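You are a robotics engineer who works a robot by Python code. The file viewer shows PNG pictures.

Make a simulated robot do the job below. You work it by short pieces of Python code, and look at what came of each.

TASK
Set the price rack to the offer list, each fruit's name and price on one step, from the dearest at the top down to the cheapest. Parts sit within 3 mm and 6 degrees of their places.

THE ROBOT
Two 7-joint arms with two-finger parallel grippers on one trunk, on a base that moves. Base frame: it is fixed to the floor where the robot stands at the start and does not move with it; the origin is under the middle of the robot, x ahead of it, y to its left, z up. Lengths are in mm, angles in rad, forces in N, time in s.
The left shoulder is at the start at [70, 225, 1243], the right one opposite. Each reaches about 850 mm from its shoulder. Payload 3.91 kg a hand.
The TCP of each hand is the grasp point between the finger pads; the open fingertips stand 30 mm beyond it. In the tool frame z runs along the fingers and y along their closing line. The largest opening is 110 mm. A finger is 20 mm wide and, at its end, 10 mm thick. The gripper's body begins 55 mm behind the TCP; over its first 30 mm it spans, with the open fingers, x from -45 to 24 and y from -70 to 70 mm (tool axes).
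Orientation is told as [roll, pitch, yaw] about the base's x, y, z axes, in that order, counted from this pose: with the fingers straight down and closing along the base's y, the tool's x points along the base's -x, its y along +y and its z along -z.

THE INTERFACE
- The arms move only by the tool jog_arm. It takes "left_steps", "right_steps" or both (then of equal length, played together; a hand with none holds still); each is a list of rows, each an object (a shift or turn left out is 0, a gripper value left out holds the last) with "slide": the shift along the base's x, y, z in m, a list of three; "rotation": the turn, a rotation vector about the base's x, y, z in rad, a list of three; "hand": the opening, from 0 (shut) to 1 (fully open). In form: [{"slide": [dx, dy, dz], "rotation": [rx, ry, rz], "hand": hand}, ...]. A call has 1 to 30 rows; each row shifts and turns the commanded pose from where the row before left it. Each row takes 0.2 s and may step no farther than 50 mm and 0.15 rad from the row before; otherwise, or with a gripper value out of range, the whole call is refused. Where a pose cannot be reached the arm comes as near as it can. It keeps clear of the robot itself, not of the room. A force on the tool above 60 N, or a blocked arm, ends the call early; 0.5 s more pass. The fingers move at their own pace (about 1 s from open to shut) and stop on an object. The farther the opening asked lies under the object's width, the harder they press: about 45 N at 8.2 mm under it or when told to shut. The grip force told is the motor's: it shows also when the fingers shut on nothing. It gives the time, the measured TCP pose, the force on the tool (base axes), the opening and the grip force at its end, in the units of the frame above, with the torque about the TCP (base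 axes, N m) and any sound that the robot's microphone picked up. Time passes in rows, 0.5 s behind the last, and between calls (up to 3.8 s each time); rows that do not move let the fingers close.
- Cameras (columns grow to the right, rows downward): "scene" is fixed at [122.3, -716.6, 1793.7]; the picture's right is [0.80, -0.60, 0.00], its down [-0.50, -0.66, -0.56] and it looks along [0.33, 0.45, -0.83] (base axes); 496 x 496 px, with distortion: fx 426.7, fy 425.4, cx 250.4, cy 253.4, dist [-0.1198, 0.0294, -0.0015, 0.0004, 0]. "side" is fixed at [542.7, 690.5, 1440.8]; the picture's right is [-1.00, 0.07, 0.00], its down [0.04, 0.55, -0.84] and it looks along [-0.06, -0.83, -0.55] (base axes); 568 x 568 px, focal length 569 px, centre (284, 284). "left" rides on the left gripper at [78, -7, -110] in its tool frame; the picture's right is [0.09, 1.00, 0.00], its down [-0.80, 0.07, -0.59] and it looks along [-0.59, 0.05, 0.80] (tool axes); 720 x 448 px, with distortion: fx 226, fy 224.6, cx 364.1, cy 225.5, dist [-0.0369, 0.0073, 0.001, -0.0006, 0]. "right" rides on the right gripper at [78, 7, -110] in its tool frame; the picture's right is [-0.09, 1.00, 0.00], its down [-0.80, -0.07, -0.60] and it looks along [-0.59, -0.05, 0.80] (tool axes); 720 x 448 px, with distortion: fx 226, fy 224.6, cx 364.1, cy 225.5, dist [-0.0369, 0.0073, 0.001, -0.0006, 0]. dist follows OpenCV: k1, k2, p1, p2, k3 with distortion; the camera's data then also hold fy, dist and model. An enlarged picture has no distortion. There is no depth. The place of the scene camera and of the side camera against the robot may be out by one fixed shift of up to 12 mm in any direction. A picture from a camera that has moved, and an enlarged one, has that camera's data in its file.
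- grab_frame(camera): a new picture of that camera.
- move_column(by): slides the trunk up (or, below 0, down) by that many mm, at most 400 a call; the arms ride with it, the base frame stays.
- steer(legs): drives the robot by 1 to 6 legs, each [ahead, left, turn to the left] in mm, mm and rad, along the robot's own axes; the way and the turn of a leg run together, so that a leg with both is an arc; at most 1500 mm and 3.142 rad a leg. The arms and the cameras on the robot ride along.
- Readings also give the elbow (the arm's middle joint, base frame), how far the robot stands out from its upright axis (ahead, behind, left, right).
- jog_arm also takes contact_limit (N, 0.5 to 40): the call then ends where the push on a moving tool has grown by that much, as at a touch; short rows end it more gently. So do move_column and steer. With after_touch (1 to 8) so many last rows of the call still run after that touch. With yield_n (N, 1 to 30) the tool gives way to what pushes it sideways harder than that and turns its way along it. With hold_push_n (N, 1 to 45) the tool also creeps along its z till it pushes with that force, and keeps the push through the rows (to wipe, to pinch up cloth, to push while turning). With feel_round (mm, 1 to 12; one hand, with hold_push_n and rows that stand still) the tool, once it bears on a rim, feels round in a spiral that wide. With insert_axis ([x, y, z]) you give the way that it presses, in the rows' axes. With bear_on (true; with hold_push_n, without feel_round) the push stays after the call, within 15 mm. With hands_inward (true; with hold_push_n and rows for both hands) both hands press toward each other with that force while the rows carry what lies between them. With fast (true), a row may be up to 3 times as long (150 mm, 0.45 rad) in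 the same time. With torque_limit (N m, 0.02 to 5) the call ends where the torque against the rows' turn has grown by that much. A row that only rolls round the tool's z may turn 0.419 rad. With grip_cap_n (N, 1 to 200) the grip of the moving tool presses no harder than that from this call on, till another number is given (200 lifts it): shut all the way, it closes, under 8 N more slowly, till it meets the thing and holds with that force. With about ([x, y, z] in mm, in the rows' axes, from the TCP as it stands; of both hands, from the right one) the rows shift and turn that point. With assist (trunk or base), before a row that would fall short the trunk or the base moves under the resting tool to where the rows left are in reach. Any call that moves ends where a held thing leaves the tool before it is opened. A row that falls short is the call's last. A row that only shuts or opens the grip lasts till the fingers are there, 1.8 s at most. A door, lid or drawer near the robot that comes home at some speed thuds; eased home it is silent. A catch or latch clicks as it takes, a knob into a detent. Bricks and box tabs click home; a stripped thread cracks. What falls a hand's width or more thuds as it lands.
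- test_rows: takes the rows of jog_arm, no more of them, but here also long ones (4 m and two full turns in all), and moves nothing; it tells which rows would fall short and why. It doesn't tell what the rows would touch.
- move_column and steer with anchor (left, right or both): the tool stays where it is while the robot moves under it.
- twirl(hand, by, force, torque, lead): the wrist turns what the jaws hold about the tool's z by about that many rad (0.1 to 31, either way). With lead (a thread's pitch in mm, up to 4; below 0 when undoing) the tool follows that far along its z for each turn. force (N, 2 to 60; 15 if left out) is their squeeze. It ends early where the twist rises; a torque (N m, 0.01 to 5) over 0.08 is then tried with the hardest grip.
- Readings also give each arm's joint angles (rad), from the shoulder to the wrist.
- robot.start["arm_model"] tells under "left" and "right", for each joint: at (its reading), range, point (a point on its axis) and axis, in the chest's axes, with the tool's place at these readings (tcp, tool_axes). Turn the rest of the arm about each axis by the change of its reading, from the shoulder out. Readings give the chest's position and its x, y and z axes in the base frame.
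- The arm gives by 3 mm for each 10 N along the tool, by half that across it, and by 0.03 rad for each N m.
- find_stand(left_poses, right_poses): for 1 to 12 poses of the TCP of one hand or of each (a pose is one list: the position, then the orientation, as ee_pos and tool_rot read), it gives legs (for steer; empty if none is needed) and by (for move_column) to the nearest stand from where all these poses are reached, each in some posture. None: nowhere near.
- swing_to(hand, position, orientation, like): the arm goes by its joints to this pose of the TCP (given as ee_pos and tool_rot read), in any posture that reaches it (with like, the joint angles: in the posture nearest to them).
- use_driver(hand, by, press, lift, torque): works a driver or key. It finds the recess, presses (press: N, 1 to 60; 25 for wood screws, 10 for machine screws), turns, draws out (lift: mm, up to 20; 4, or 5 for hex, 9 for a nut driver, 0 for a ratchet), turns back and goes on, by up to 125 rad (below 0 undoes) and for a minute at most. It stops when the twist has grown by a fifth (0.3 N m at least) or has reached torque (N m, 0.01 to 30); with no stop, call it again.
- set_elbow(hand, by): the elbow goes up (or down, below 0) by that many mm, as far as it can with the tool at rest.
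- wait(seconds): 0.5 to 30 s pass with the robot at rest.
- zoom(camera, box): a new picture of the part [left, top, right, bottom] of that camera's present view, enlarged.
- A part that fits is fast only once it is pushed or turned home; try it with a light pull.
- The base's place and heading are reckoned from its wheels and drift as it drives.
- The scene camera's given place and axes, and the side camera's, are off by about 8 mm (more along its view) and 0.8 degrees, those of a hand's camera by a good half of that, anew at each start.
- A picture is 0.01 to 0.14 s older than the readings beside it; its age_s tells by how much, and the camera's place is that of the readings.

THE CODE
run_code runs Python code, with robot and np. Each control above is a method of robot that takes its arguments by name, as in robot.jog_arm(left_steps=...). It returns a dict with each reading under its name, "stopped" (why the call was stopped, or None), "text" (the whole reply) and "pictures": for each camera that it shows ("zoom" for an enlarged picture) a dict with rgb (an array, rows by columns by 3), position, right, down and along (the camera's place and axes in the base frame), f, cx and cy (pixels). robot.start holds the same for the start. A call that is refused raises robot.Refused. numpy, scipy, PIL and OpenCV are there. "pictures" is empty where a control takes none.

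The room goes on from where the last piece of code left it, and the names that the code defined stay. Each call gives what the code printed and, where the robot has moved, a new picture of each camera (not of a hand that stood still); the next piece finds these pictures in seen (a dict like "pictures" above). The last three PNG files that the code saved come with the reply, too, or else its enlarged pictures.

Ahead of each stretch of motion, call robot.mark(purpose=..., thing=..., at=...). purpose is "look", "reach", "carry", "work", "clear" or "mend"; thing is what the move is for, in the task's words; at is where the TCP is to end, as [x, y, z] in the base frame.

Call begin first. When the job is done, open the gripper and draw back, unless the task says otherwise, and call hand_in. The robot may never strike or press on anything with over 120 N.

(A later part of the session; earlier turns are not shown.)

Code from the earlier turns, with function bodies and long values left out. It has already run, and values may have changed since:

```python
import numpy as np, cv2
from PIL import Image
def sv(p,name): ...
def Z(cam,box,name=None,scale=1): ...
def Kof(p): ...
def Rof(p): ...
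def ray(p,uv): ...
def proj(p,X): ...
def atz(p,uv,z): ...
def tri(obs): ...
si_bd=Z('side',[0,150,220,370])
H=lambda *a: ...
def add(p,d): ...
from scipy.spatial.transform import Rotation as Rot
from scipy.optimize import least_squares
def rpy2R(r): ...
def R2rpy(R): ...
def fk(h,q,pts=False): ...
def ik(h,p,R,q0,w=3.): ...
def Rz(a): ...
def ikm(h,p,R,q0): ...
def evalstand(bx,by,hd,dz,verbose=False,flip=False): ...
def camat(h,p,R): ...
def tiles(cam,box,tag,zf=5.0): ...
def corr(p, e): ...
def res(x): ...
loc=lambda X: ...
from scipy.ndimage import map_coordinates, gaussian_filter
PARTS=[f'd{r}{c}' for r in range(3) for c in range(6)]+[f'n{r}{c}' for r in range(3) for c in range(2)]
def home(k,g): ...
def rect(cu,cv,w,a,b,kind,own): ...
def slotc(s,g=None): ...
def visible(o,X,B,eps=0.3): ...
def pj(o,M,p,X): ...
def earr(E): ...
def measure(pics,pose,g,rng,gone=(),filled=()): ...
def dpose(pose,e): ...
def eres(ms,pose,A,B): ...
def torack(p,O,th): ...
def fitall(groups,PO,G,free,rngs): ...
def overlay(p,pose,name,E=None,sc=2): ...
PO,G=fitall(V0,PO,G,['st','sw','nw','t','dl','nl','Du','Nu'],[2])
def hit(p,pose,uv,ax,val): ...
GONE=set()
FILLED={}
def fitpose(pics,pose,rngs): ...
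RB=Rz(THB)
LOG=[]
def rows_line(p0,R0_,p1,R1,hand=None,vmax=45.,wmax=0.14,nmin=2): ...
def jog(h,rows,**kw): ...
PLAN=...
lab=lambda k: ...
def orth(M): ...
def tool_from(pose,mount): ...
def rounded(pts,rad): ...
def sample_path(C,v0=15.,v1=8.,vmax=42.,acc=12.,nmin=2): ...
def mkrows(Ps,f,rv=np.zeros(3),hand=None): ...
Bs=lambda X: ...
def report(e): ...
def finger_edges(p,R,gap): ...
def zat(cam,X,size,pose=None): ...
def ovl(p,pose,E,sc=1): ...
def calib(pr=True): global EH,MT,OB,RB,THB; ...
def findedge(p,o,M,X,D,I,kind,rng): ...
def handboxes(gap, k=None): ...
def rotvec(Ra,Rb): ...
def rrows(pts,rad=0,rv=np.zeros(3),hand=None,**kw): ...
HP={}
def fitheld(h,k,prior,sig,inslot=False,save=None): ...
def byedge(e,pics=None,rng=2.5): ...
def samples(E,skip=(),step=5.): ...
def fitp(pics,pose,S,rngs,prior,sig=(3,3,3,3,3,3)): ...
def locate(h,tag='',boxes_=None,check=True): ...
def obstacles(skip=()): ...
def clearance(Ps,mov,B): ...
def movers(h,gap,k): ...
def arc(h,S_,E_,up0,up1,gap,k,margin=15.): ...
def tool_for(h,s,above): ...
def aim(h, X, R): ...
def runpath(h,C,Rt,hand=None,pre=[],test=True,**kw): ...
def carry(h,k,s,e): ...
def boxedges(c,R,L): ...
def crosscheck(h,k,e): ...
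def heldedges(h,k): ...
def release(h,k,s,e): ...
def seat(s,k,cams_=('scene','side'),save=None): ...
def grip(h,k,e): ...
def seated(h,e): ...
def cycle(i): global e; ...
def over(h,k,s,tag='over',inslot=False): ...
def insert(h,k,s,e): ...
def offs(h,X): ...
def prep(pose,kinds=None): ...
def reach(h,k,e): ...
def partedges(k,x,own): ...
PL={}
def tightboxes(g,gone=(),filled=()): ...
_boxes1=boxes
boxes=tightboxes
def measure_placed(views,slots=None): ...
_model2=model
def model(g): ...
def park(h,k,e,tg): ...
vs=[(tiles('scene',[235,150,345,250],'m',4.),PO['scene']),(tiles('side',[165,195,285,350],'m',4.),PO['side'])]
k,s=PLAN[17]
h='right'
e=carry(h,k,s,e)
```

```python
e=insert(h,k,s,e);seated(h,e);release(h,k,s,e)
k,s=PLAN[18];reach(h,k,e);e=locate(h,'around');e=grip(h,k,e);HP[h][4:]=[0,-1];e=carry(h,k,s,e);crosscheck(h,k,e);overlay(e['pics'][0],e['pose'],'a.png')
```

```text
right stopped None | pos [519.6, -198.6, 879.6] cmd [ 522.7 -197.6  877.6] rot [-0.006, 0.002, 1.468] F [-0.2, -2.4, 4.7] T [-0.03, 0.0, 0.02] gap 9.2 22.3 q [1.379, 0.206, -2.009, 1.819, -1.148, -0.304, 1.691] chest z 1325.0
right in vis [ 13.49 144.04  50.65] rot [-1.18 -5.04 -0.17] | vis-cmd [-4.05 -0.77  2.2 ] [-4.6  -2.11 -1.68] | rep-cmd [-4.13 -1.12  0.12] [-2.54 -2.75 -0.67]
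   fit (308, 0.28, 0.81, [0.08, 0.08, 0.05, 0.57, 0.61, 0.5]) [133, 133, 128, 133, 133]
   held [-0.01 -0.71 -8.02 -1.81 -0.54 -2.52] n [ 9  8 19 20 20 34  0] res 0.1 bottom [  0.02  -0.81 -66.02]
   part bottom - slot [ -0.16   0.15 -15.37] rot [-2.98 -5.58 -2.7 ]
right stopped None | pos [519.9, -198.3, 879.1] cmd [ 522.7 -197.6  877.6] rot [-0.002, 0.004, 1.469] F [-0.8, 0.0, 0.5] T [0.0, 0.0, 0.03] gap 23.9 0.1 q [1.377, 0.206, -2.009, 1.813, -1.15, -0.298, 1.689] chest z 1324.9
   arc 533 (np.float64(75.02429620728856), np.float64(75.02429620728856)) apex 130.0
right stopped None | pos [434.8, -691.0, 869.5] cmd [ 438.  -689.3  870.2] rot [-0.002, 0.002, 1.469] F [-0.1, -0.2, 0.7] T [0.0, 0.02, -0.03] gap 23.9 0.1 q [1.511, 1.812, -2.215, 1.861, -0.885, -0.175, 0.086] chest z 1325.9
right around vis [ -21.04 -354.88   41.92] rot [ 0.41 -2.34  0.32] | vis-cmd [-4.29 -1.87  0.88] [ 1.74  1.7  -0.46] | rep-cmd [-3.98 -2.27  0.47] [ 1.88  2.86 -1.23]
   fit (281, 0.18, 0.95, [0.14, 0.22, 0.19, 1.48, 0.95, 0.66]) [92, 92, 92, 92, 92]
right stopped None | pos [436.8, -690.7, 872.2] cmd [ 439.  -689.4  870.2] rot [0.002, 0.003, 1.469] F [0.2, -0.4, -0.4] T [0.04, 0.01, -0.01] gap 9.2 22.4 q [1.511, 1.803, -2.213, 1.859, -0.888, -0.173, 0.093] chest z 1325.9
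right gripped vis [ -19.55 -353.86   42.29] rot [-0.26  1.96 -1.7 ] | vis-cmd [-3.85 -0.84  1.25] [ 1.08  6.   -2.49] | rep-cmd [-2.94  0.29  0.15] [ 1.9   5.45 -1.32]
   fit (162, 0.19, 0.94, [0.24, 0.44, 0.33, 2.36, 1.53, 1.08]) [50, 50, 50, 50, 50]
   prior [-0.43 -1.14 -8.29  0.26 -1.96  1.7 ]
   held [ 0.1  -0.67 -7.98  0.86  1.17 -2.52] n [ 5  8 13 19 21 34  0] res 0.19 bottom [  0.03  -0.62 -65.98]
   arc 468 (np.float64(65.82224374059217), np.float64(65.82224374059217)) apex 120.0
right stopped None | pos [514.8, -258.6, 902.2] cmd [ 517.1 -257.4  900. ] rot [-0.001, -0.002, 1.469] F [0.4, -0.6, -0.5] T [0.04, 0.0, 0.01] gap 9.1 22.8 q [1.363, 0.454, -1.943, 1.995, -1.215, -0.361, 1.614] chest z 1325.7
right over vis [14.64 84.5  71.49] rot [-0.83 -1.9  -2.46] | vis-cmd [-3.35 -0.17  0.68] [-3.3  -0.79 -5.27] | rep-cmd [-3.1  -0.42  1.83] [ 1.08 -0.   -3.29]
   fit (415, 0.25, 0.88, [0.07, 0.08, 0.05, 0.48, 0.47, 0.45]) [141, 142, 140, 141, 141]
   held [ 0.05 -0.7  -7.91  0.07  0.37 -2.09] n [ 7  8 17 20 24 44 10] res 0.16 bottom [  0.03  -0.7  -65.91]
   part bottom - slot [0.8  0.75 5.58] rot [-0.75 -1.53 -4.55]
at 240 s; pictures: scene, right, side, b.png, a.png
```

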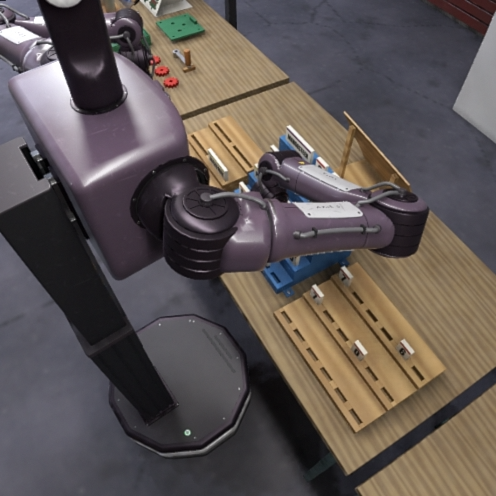

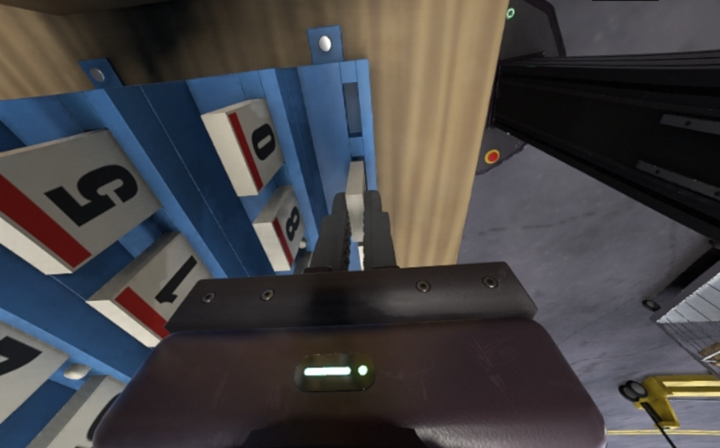

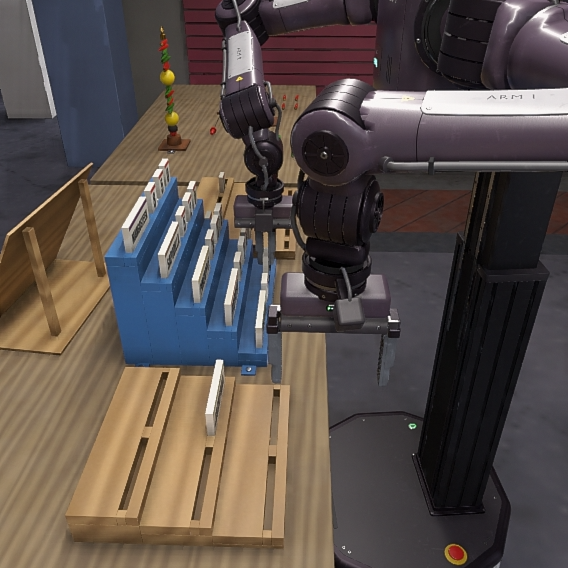

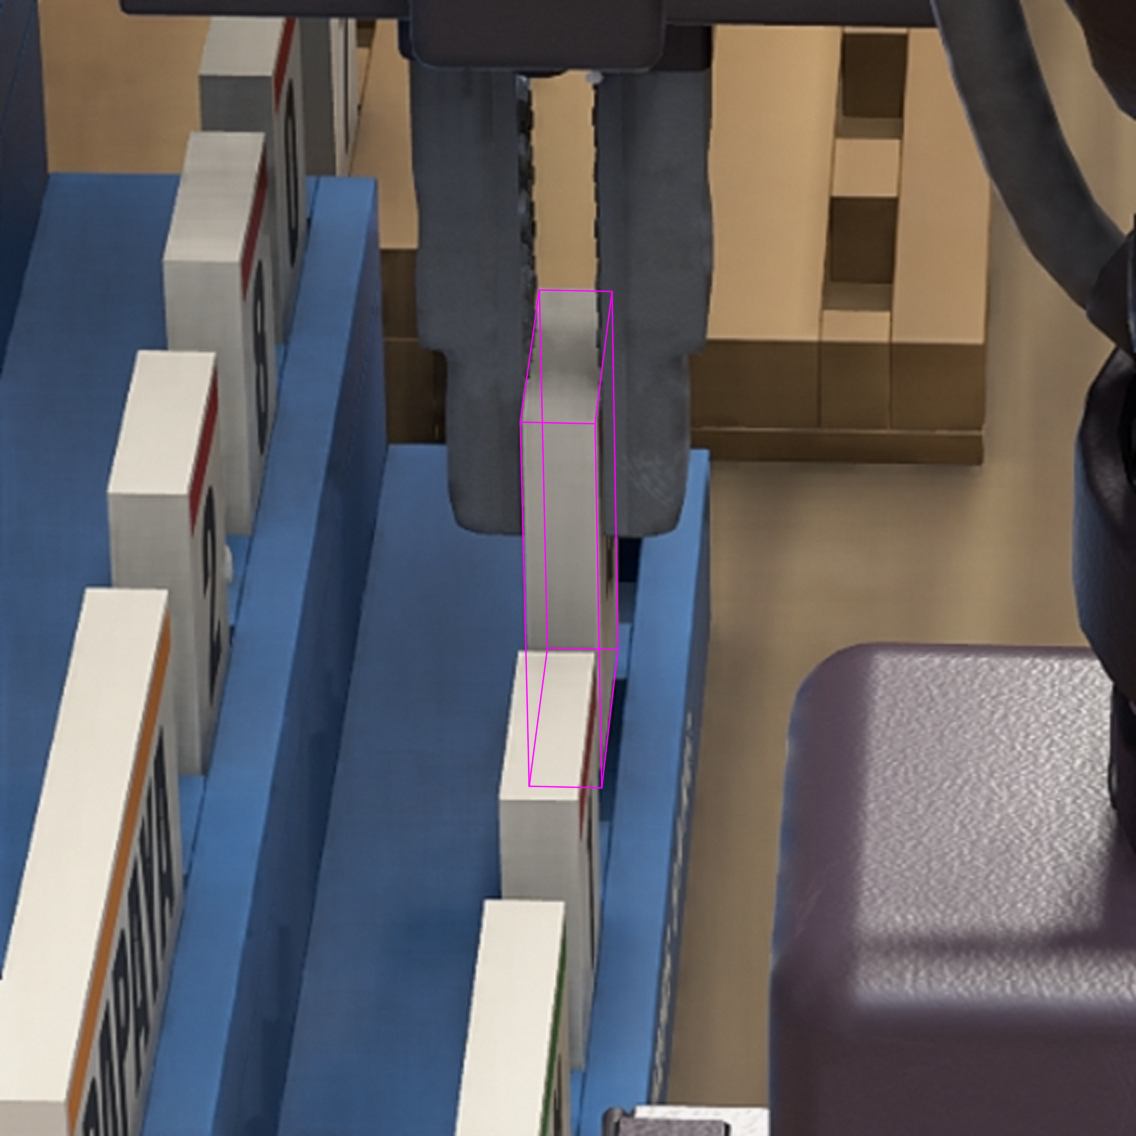

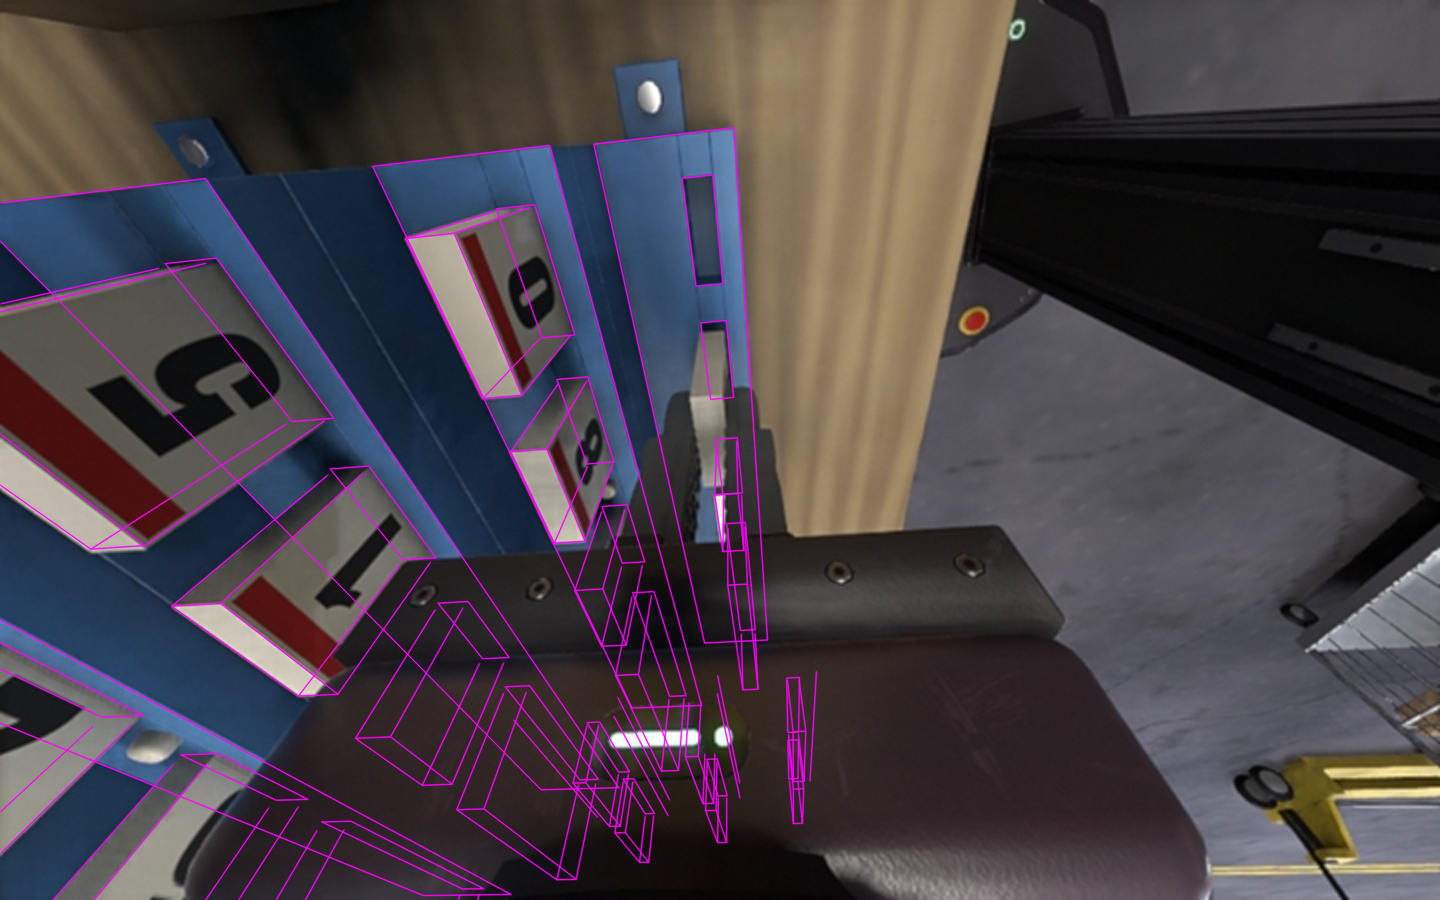

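```python
e=insert(h,k,s,e);seated(h,e);release(h,k,s,e)
k,s=PLAN[19];reach(h,k,e);e=locate(h,'around');e=grip(h,k,e);HP[h][4:]=[0,-1.5];e=carry(h,k,s,e);crosscheck(h,k,e);overlay(e['pics'][0],e['pose'],'a.png')
```

```text
right stopped None | pos [513.1, -259.7, 879.9] cmd [ 516.2 -258.1  877.4] rot [-0.002, -0.004, 1.47] F [0.5, 2.4, 0.6] T [0.09, -0.04, -0.01] gap 9.1 22.2 q [1.319, 0.45, -1.97, 1.95, -1.164, -0.398, 1.564] chest z 1325.8
right in vis [13.62 83.15 50.15] rot [ 2.29 -2.83 -1.77] | vis-cmd [-3.57 -0.78  1.91] [-0.19 -1.72 -4.59] | rep-cmd [-2.57 -0.76  0.49] [ 3.39 -0.65 -3.64]
   fit (291, 0.22, 0.89, [0.08, 0.08, 0.05, 0.53, 0.58, 0.55]) [124, 124, 124, 124, 124]
   held [ 0.06 -0.7  -7.85  4.52 -1.34 -1.77] n [ 8  8 19 20 18 34  0] res 0.22 bottom [  0.13  -0.43 -65.85]
   part bottom - slot [ -0.06  -0.14 -15.7 ] rot [ 6.81 -4.18 -3.53]
right stopped None | pos [514.2, -260.4, 878.5] cmd [ 516.2 -258.1  877.4] rot [0.0, -0.002, 1.47] F [0.3, -0.2, 0.7] T [-0.03, -0.01, -0.01] gap 24.4 0.0 q [1.318, 0.45, -1.97, 1.948, -1.164, -0.398, 1.562] chest z 1326.9
   arc 370 (np.float64(85.52505715591792), np.float64(61.525057155917914)) apex 136.0
right stopped None | pos [531.6, -590.1, 887.0] cmd [ 534.5 -586.9  885.4] rot [-0.003, 0.005, 1.471] F [0.9, 0.3, 0.1] T [0.04, 0.02, 0.02] gap 24.4 0.2 q [1.491, 1.436, -2.11, 1.915, -0.981, -0.211, 0.518] chest z 1326.0
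right around vis [  64.95 -243.42   57.54] rot [-1.59 -0.57  1.24] | vis-cmd [-3.85 -2.12  1.24] [-1.65  1.33  0.09] | rep-cmd [-4.   -1.19  0.77] [-1.34  0.67 -1.16]
   fit (606, 0.19, 0.87, [0.09, 0.12, 0.06, 0.77, 0.55, 0.36]) [202, 202, 202, 202, 202]
right stopped None | pos [531.9, -589.7, 887.0] cmd [ 534.5 -586.9  885.4] rot [0.002, 0.001, 1.468] F [0.3, 0.0, 1.0] T [0.04, -0.01, 0.02] gap 9.0 22.4 q [1.489, 1.433, -2.108, 1.911, -0.983, -0.208, 0.52] chest z 1326.1
right gripped vis [  65.06 -242.47   57.94] rot [-1.1   0.68  0.98] | vis-cmd [-3.79 -1.17  1.64] [-1.17  2.57 -0.17] | rep-cmd [-3.8  -0.18  0.9 ] [-0.82  2.99 -1.18]
   fit (468, 0.22, 0.91, [0.15, 0.14, 0.07, 0.89, 0.69, 0.54]) [158, 158, 158, 158, 158]
   prior [-0.05 -0.52 -8.94  1.1  -0.68 -0.98]
   held [ 0.07 -0.48 -8.79  1.72  4.89  0.15] n [ 8  8 19 18  6 10  0] res 0.15 bottom [ -0.21  -0.38 -66.79]
   arc 311 (np.float64(53.803715414016665), np.float64(65.80371541401666)) apex 123.0
right stopped None | pos [508.3, -312.1, 901.5] cmd [ 511.5 -309.4  900.8] rot [0.002, 0.003, 1.468] F [-0.8, 0.1, -0.6] T [-0.02, 0.01, -0.02] gap 9.0 22.3 q [1.415, 0.628, -2.018, 2.096, -1.157, -0.372, 1.52] chest z 1325.2
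right over vis [13.73 31.5  73.28] rot [-3.84  2.13  0.22] | vis-cmd [-4.05 -0.86  1.64] [-5.59  2.65 -3.91] | rep-cmd [-2.29 -0.56  1.4 ] [-3.26  0.95 -4.36]
   fit (356, 0.21, 0.85, [0.09, 0.13, 0.07, 0.73, 0.55, 0.44]) [134, 133, 134, 134, 133]
   held [ 0.04 -0.52 -8.76  0.09  1.44 -1.78] n [ 7  2 17 20 25 44 10] res 0.09 bottom [ -0.04  -0.51 -66.76]
   part bottom - slot [-0.45 -0.27  6.53] rot [-3.75  3.57 -1.56]
at 251 s; pictures: scene, right, side, b.png, a.png
```

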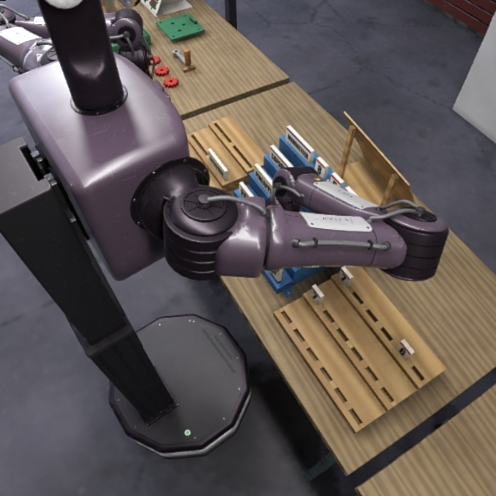

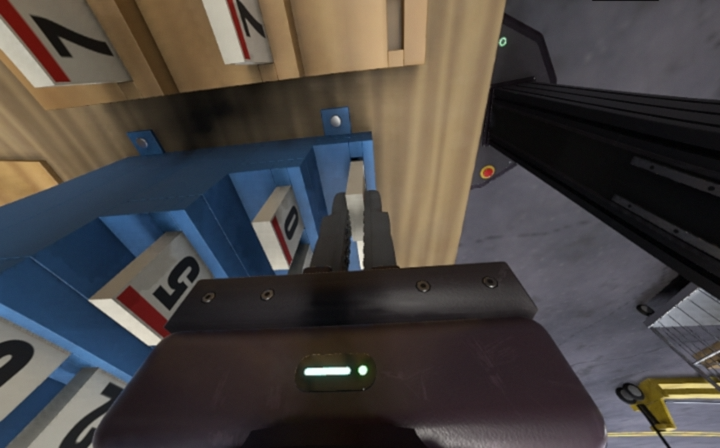

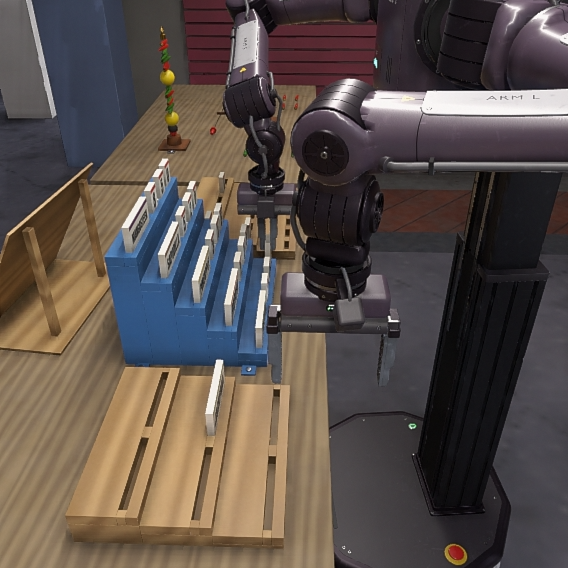

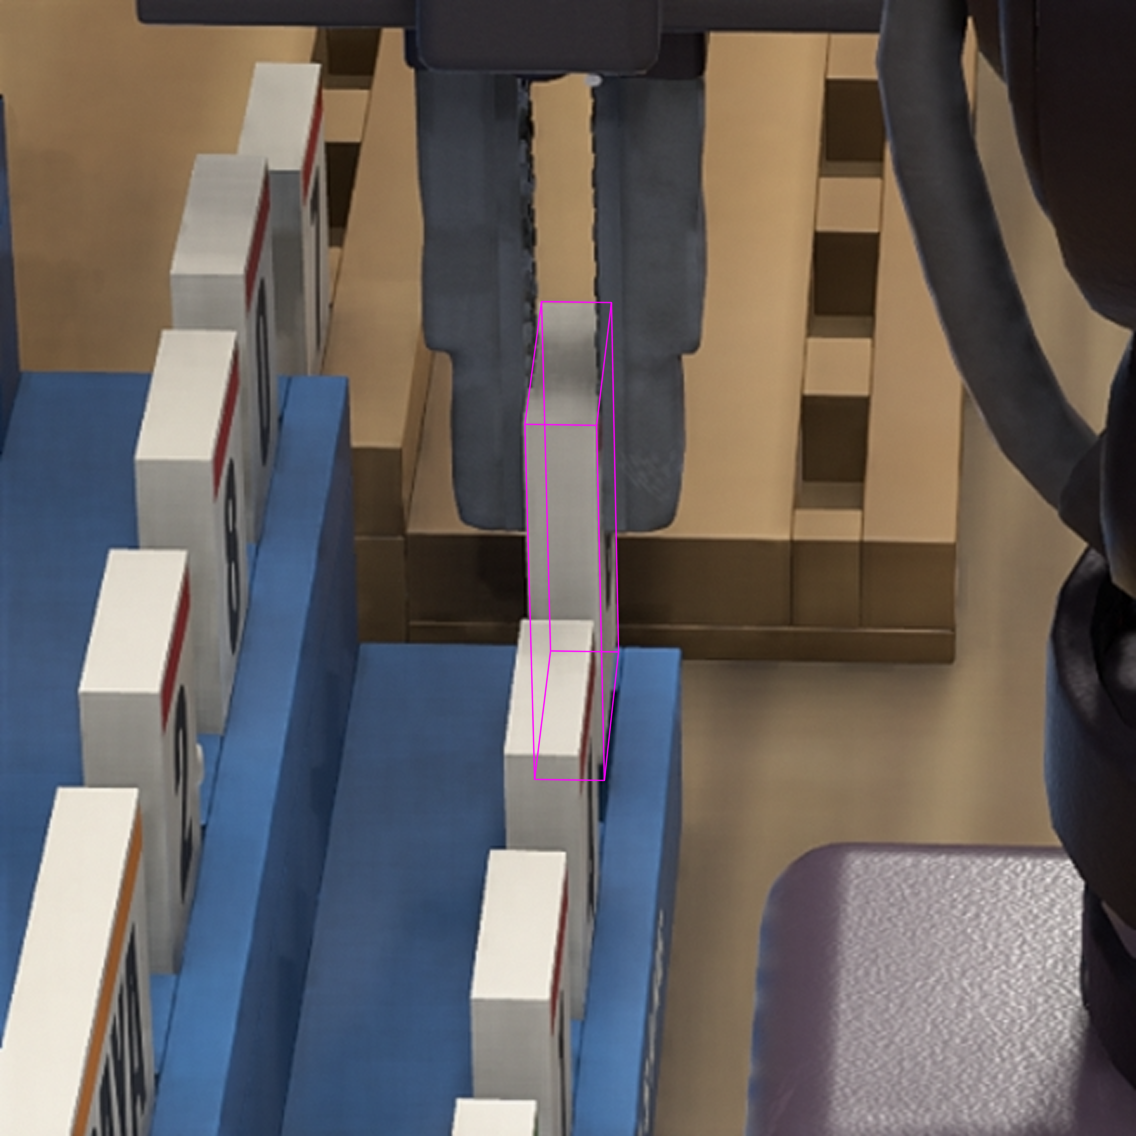

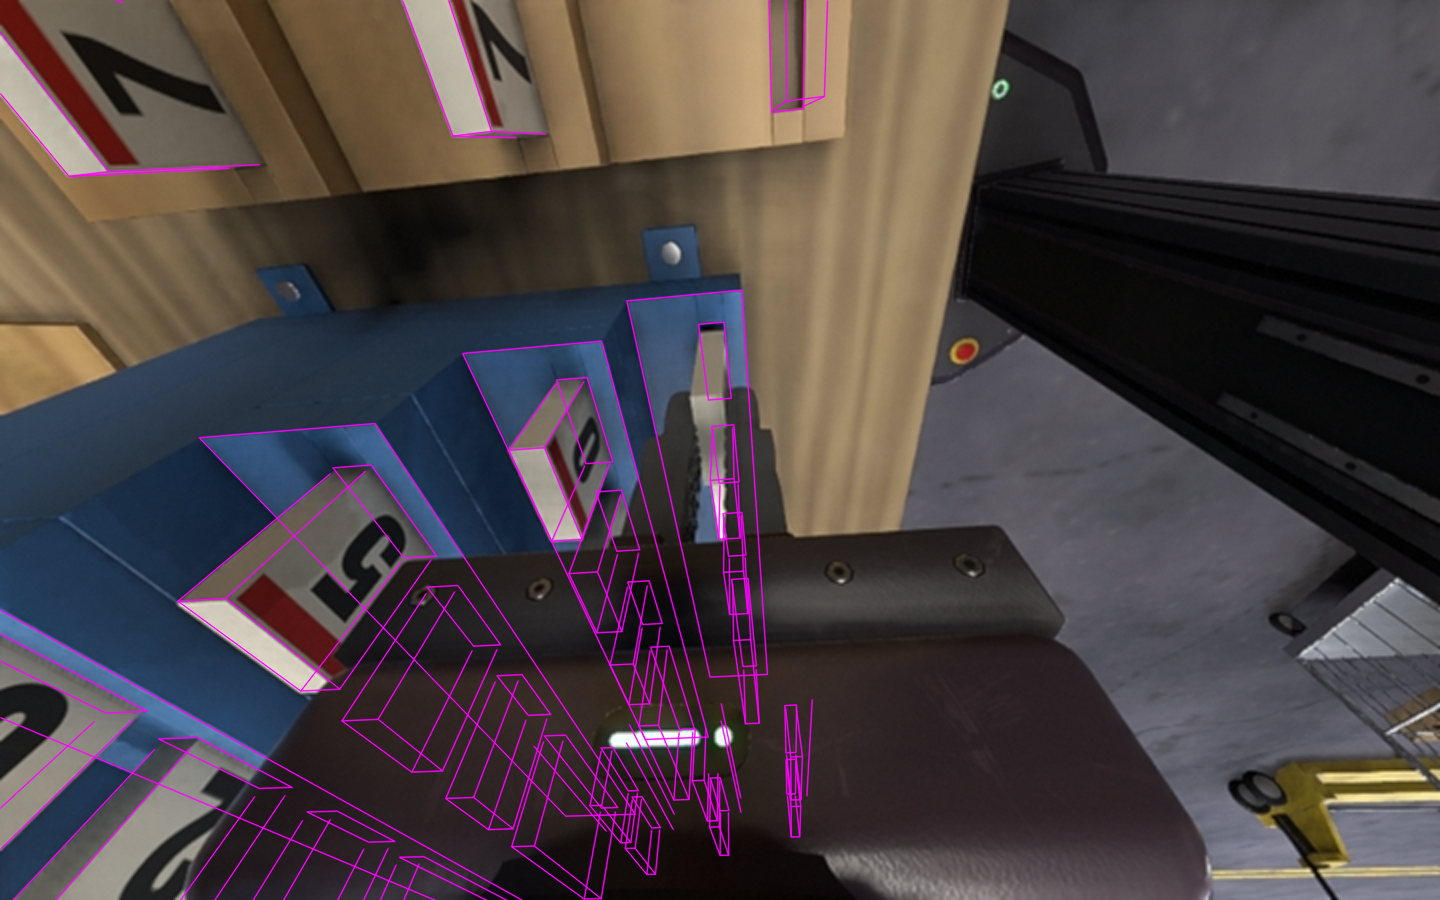

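```python
e=insert(h,k,s,e);seated(h,e);release(h,k,s,e)
for tg in ([-30,80,300],[-10,90,290],[0,70,300],[0,70,250],[-20,60,230],[-40,-200,220],[-60,-260,200]):
    print(tg,robot.test_rows(right_steps=rrows([e['tool'][0],e['tool'][0]+[0,0,100],np.array(tg,float)],rad=70))['text'][:170])
```

```text
right stopped None | pos [508.6, -310.7, 879.4] cmd [ 512.  -309.2  877.2] rot [0.002, 0.003, 1.47] F [-1.2, -0.8, 4.9] T [-0.05, 0.01, -0.03] gap 9.0 21.7 q [1.368, 0.613, -2.039, 2.039, -1.108, -0.405, 1.471] chest z 1325.3
right in vis [14.2  31.17 50.87] rot [-2.25 -0.11  0.97] | vis-cmd [-4.03 -1.46  2.76] [-4.    0.41 -3.17] | rep-cmd [-2.54 -1.01  1.83] [-3.32  0.74 -3.87]
   fit (242, 0.18, 0.83, [0.1, 0.13, 0.08, 0.85, 0.69, 0.56]) [87, 86, 88, 87, 87]
   held [ 0.03 -0.54 -8.69  0.79  1.43 -1.47] n [ 6  8 19 20 29 34  0] res 0.19 bottom [ -0.05  -0.5  -66.69]
   part bottom - slot [  0.16  -0.48 -15.82] rot [-1.46  1.32 -0.5 ]
right stopped None | pos [509.1, -310.5, 879.0] cmd [ 512.  -309.2  877.2] rot [0.004, 0.006, 1.469] F [-0.4, -0.2, -0.7] T [0.0, 0.0, -0.02] gap 24.1 0.0 q [1.368, 0.611, -2.037, 2.037, -1.11, -0.401, 1.473] chest z 1325.2
[-30, 80, 300] every row is in reach
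[-10, 90, 290] every row is in reach
[0, 70, 300] every row is in reach
[0, 70, 250] every row is in reach
[-20, 60, 230] every row is in reach
[-40, -200, 220] right hand would fall short: row 7, 8, 9, 10 (row 7: joint 4, 5 at its end (1 is at the shoulder); short by 17.0 mm and 0.0 rad; the last pose is in reach with the trunk 
[-60, -260, 200] right hand would fall short: row 8, 9, 10 (row 8: joint 4, 5 at its end (1 is at the shoulder); short by 41.0 mm and 0.0 rad; another posture of the arm reaches the last
at 254 s; pictures: scene, right, side, 814_zoom.png, 815_zoom.png, 816_zoom.png
```

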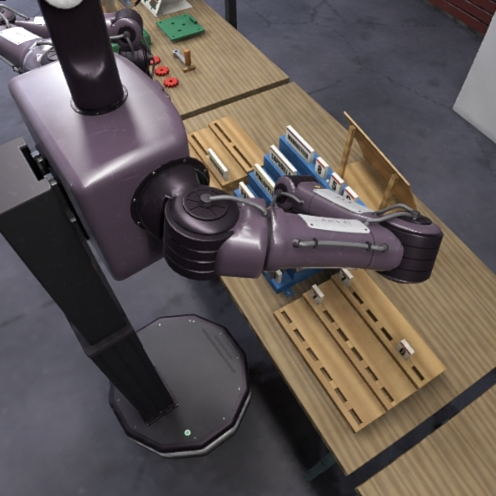

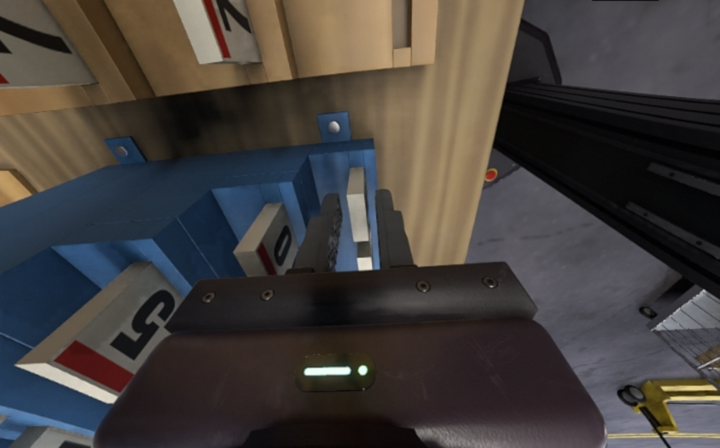

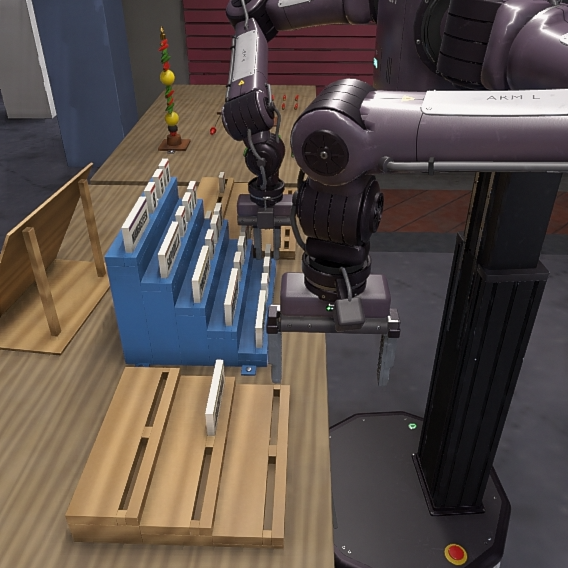

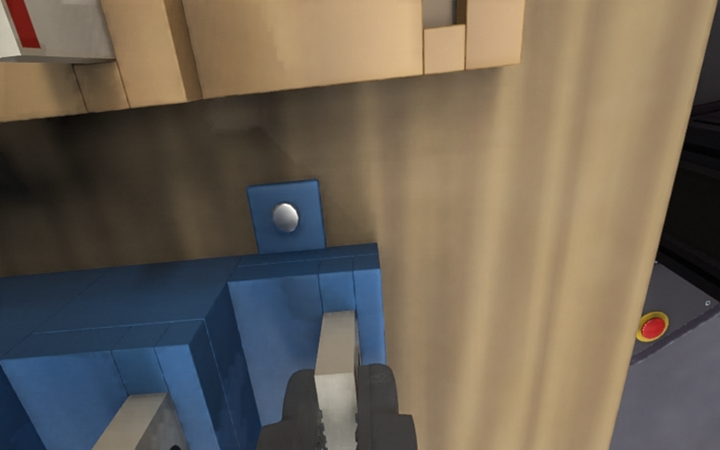

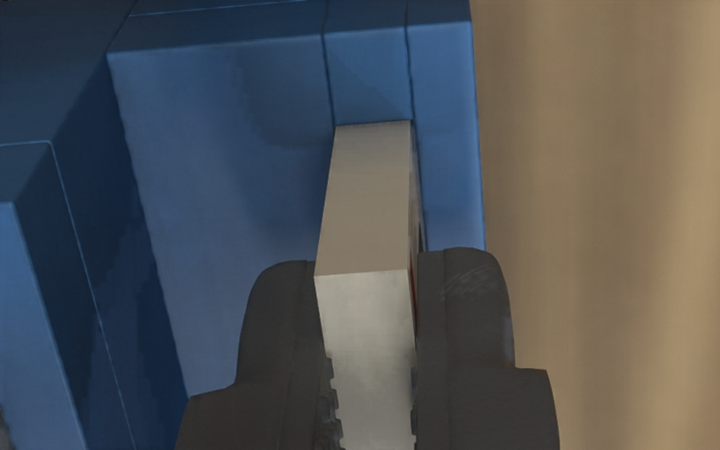

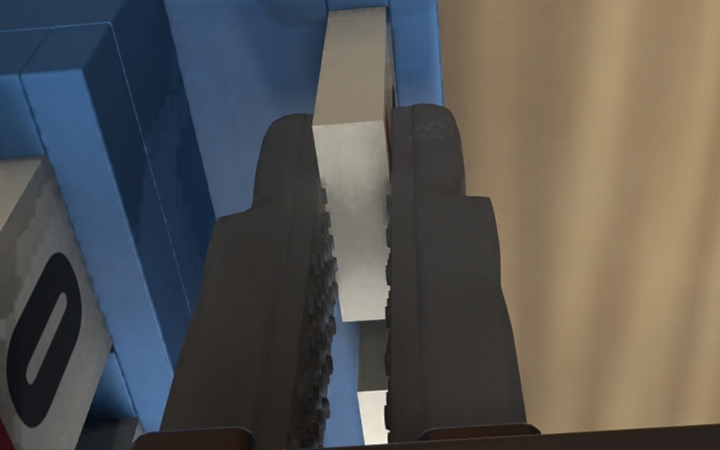

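```python
r=park(h,k,e,[-30,85,310]);print(r['text'])
e=locate('right','final',check=False)
vs=[(tiles('side',[115,155,285,350],'m',4.),PO['side']),(tiles('right',[40,30,380,275],'m',3.5),e['pose'])]
measure_placed(vs)
p=Z('right',[20,20,440,281]);Image.fromarray(p['rgb']).resize((1440,900),Image.LANCZOS).rotate(-90,expand=True).save('a.png')
overlay(Z('scene',[270,258,450,438]),PO['scene'],'b.png',[x for x in model(G) if x[4] in set(PARTS)-GONE or x[4]=='tray'])
p=Z('side',[0,140,310,450]);overlay(p,PO['side'],'c.png',[x for x in model(G) if x[4]=='n10'])
pb=Z('side',[0,150,220,370]);print('board change',np.abs(gaussian_filter(pb['rgb'].astype(float),(1,1,0))-gaussian_filter(si_bd['rgb'].astype(float),(1,1,0)))[20:540,0:260].mean())
```

```text
[-20.93  -9.28  11.12  21.72  40.37  79.96 109.23 138.69 162.2  178.01 186.16] [-27.46 -27.46 -21.68  -4.98  25.84  44.46  81.67 113.35 133.97 148.71 156.51]
right stopped None | pos [470.8, -251.8, 1137.8] cmd [ 473.5 -251.2 1136.4] rot [-0.006, 0.0, 1.472] F [-0.3, -1.5, 0.4] T [0.03, 0.02, -0.02] gap 109.9 0.0 q [2.169, 0.476, -1.745, 2.445, -1.222, 0.414, 2.096] chest z 1325.4
clock: 256.9
left_ee_pos: [456.5, 206.4, 1017.2]
left_tool_rot: [0.004, -0.002, -1.672]
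left_ft_force: [-0.6, -0.6, -0.5]
left_torque: [0.0, 0.01, 0.01]
left_finger_gap: 110.1
left_gripper_force: 0.0
left_joint angles: [1.648, 1.871, -1.813, 2.34, -1.459, -0.134, 0.363]
left_elbow: [197.1, 327.6, 1315.5]
right_ee_pos: [470.8, -251.8, 1137.8]
right_tool_rot: [-0.006, 0.0, 1.472]
right_ft_force: [-0.3, -1.5, 0.4]
right_torque: [0.03, 0.02, -0.02]
right_finger_gap: 109.9
right_gripper_force: 0.0
right_joint angles: [2.169, 0.476, -1.745, 2.445, -1.222, 0.414, 2.096]
right_elbow: [496.2, -533.1, 1477.9]
right joints allow a turn about the tool's z of: [0.873, -5.236]
trunk travel left (down, up): [-820.0, 120.0]
robot x, y, heading: [196.6, -190.2, -0.003]
stands out: [378.0, 265.0, 587.0, 412.0]
chest position: [200.9, -189.2, 1325.4]
chest axes: [[1.0, 0.0004, -0.0023], [-0.0004, 1.0, -0.0014], [0.0023, 0.0014, 1.0]]
right final vis [-30.13  84.69 308.58] rot [ 1.02 -2.82  1.16] | vis-cmd [-4.16 -1.78  1.34] [-0.72 -2.3  -2.97] | rep-cmd [-3.21 -1.81  1.38] [-0.11 -3.72 -2.99]
   fit (2690, 0.18, 0.89, [0.14, 0.13, 0.06, 0.32, 0.32, 0.27]) [913, 913, 913, 913, 914]
s4cn name MANGOSTEEN off mm [0.41 0.23 0.18] tilt deg [-0.01 -0.16 -0.06] n 289 res 0.08
s4c1 digit 8 off mm [-0.4   0.33  0.22] tilt deg [ 0.08 -0.17  0.02] n 240 res 0.16
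s4c2 digit 5 off mm [-0.38 -0.43  0.22] tilt deg [ 0.01 -0.08 -0.06] n 220 res 0.14
s4c3 digit 0 off mm [ 0.06 -0.36  0.28] tilt deg [-0.03 -0.24 -0.11] n 241 res 0.13
s3cn name SAPODILLA off mm [ 0.29 -1.54 -0.39] tilt deg [-0.04 -0.38  0.04] n 610 res 0.24
s3c1 digit 5 off mm [ 0.13 -0.47  0.24] tilt deg [ 0.02 -0.24 -0.04] n 396 res 0.18
s3c2 digit 2 off mm [-0.4   0.25  0.24] tilt deg [ 0.02 -0.11  0.01] n 360 res 0.14
s3c3 digit 0 off mm [-0.13 -0.05  0.28] tilt deg [-0.15 -0.18 -0.07] n 274 res 0.17
s2cn name PINEAPPLE off mm [0.39 0.34 0.18] tilt deg [-0.06 -0.13 -0.03] n 653 res 0.1
s2c1 digit 3 off mm [ 0.35 -0.06  0.14] tilt deg [ 0.05 -0.13  0.04] n 311 res 0.16
s2c2 digit 1 off mm [-0.41 -0.08  0.18] tilt deg [-0.04 -0.18  0.05] n 339 res 0.18
s2c3 digit 5 off mm [0.17 0.44 0.32] tilt deg [-0.26 -0.27 -0.04] n 342 res 0.2
s1cn name PAPAYA off mm [ 0.4  -0.41  0.15] tilt deg [ 0.05 -0.29  0.01] n 591 res 0.1
s1c1 digit 2 off mm [0.33 0.41 0.15] tilt deg [ 0.13 -0.29  0.41] n 366 res 0.19
s1c2 digit 8 off mm [-0.41  0.36  0.15] tilt deg [ 0.49 -1.59  0.51] n 348 res 0.19
s1c3 digit 0 off mm [ 0.18 -0.27  0.16] tilt deg [ 0.06 -0.17  0.46] n 367 res 0.25
s0cn name MELON off mm [-0.02 -0.05  0.1 ] tilt deg [ 0.06 -0.13  0.12] n 309 res 0.16
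s0c1 digit 1 off mm [-0.1   0.44  0.14] tilt deg [ 0.4  -0.37  0.31] n 266 res 0.14
s0c2 digit 4 off mm [-0.31 -0.27  0.1 ] tilt deg [ 0.18 -0.37  0.48] n 234 res 0.16
s0c3 digit 0 off mm [ 0.18 -0.2   0.08] tilt deg [ 0.08  0.32 -0.04] n 229 res 0.15
board change 0.8349858488017228
at 257 s; pictures: scene, right, side, a.png, b.png, c.png
```

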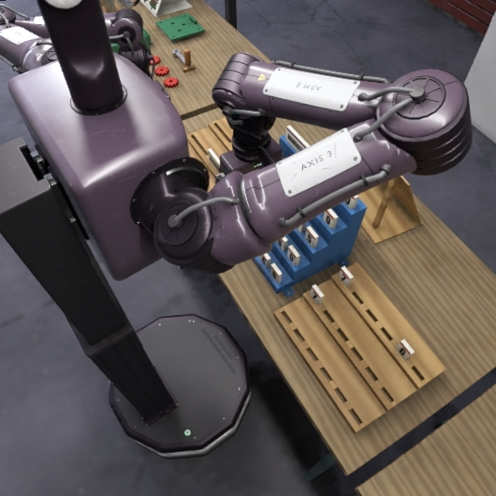

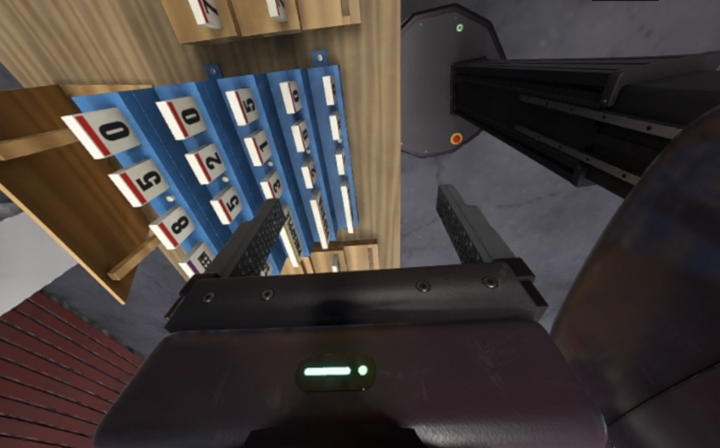

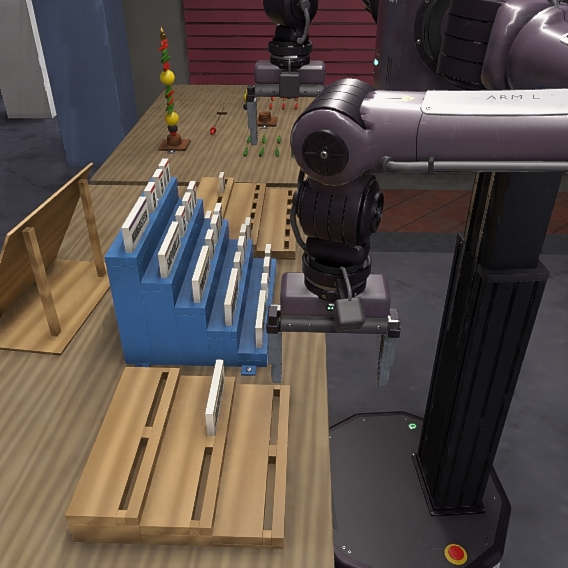

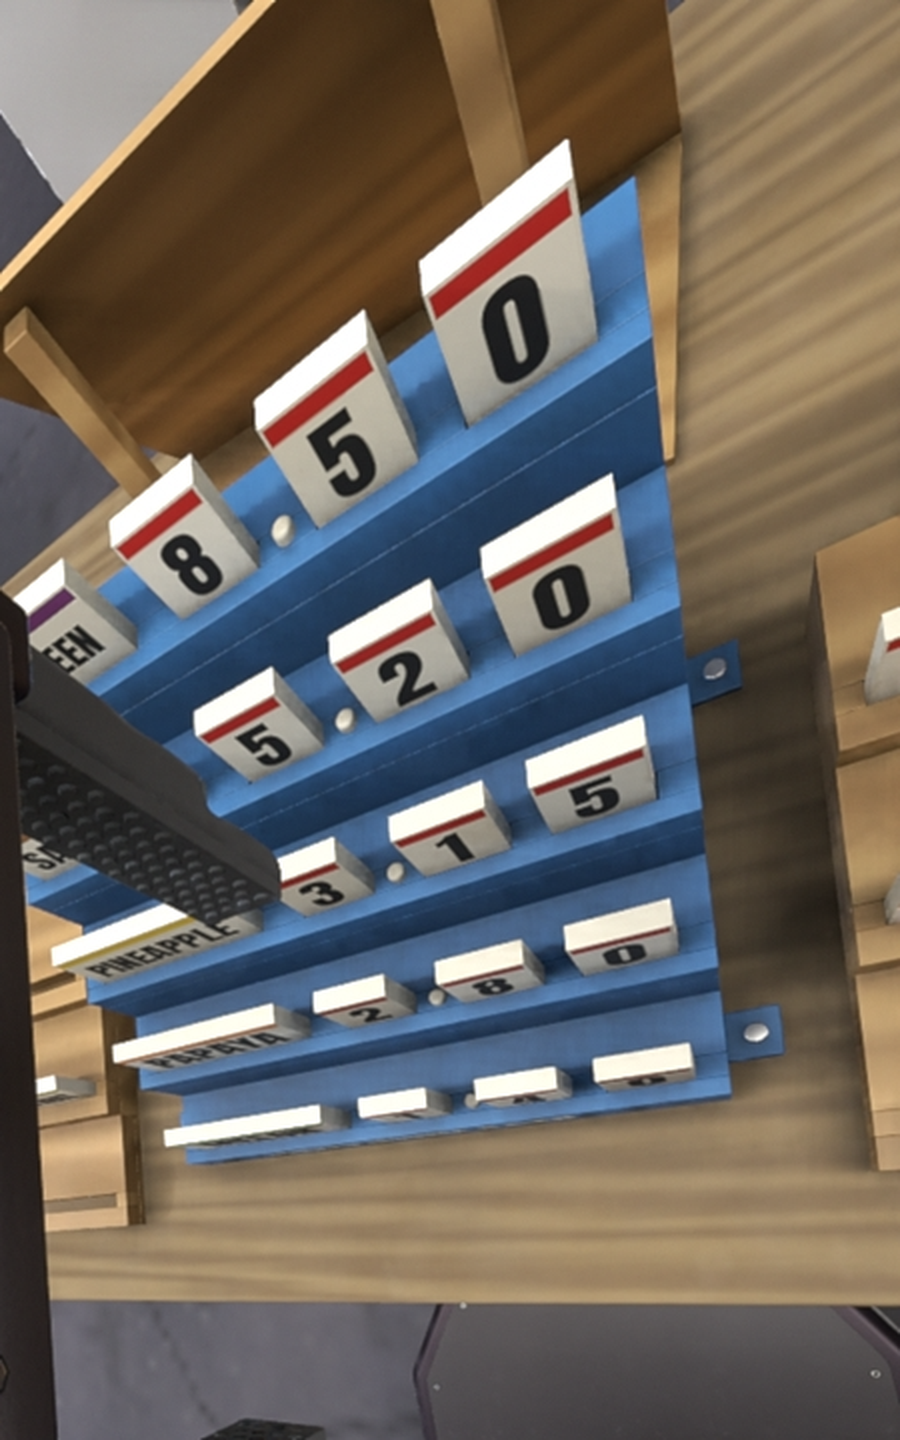

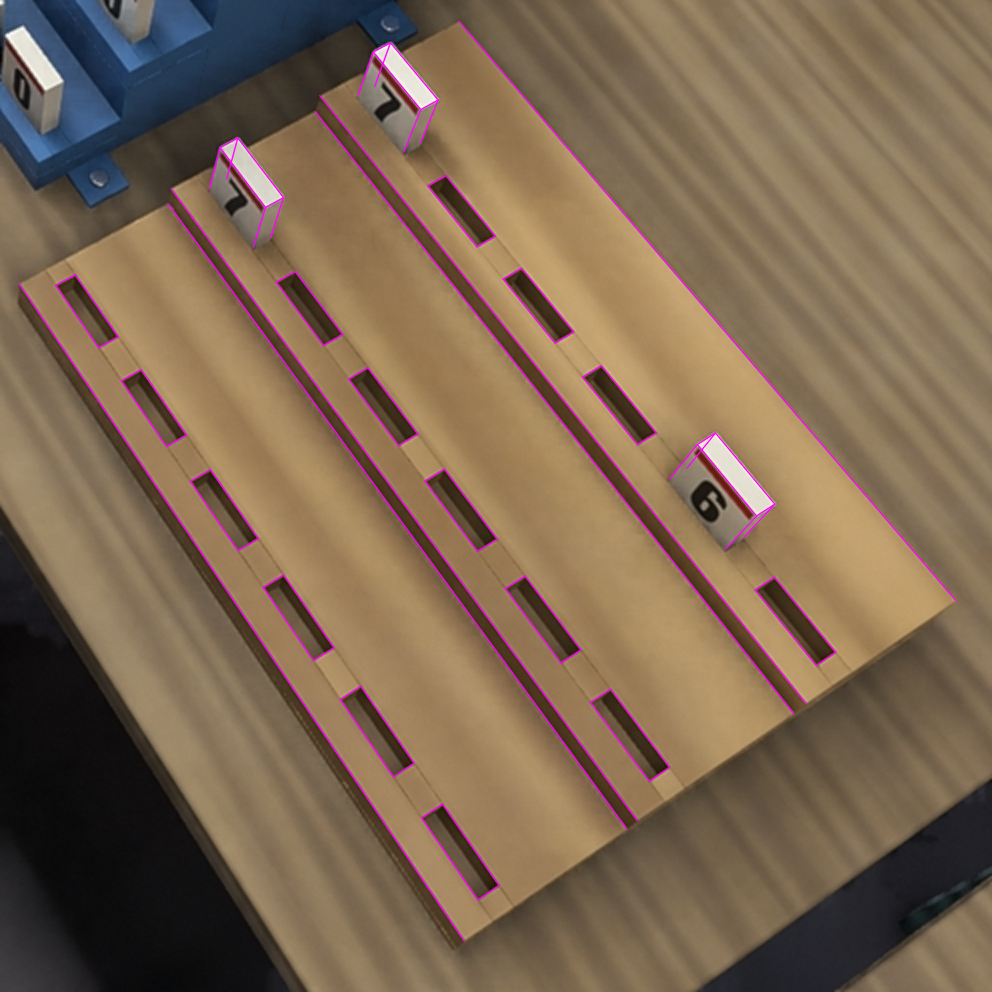

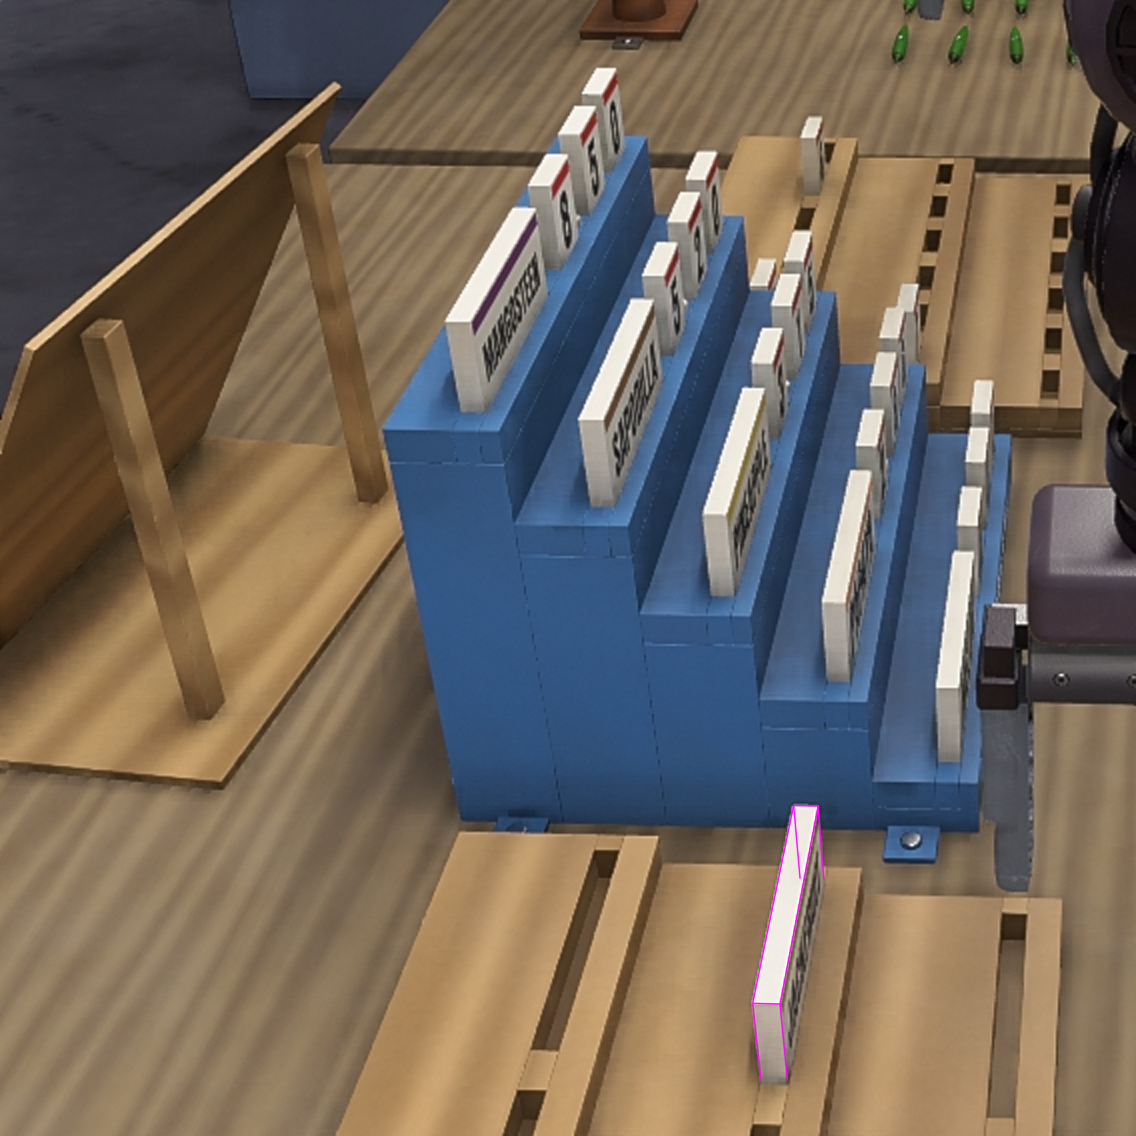

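```python
sv(zat('scene',np.array([30,80,40.]),75),'a.png')
p=zat('right',np.array([14,130,25.]),260,e['pose'])
q=pj(*e['pose'],p,np.array([[9,305,48],[9,5,48],[9,5,-4],[9,305,-4.]]))[0]-0.5
Image.fromarray(cv2.warpPerspective(p['rgb'],cv2.getPerspectiveTransform(np.float32(q),np.float32([[0,0],[900,0],[900,120],[0,120]])),(900,120),flags=cv2.INTER_CUBIC)).save('b.png')
```

```text
at 257 s; pictures: a.png, b.png
```

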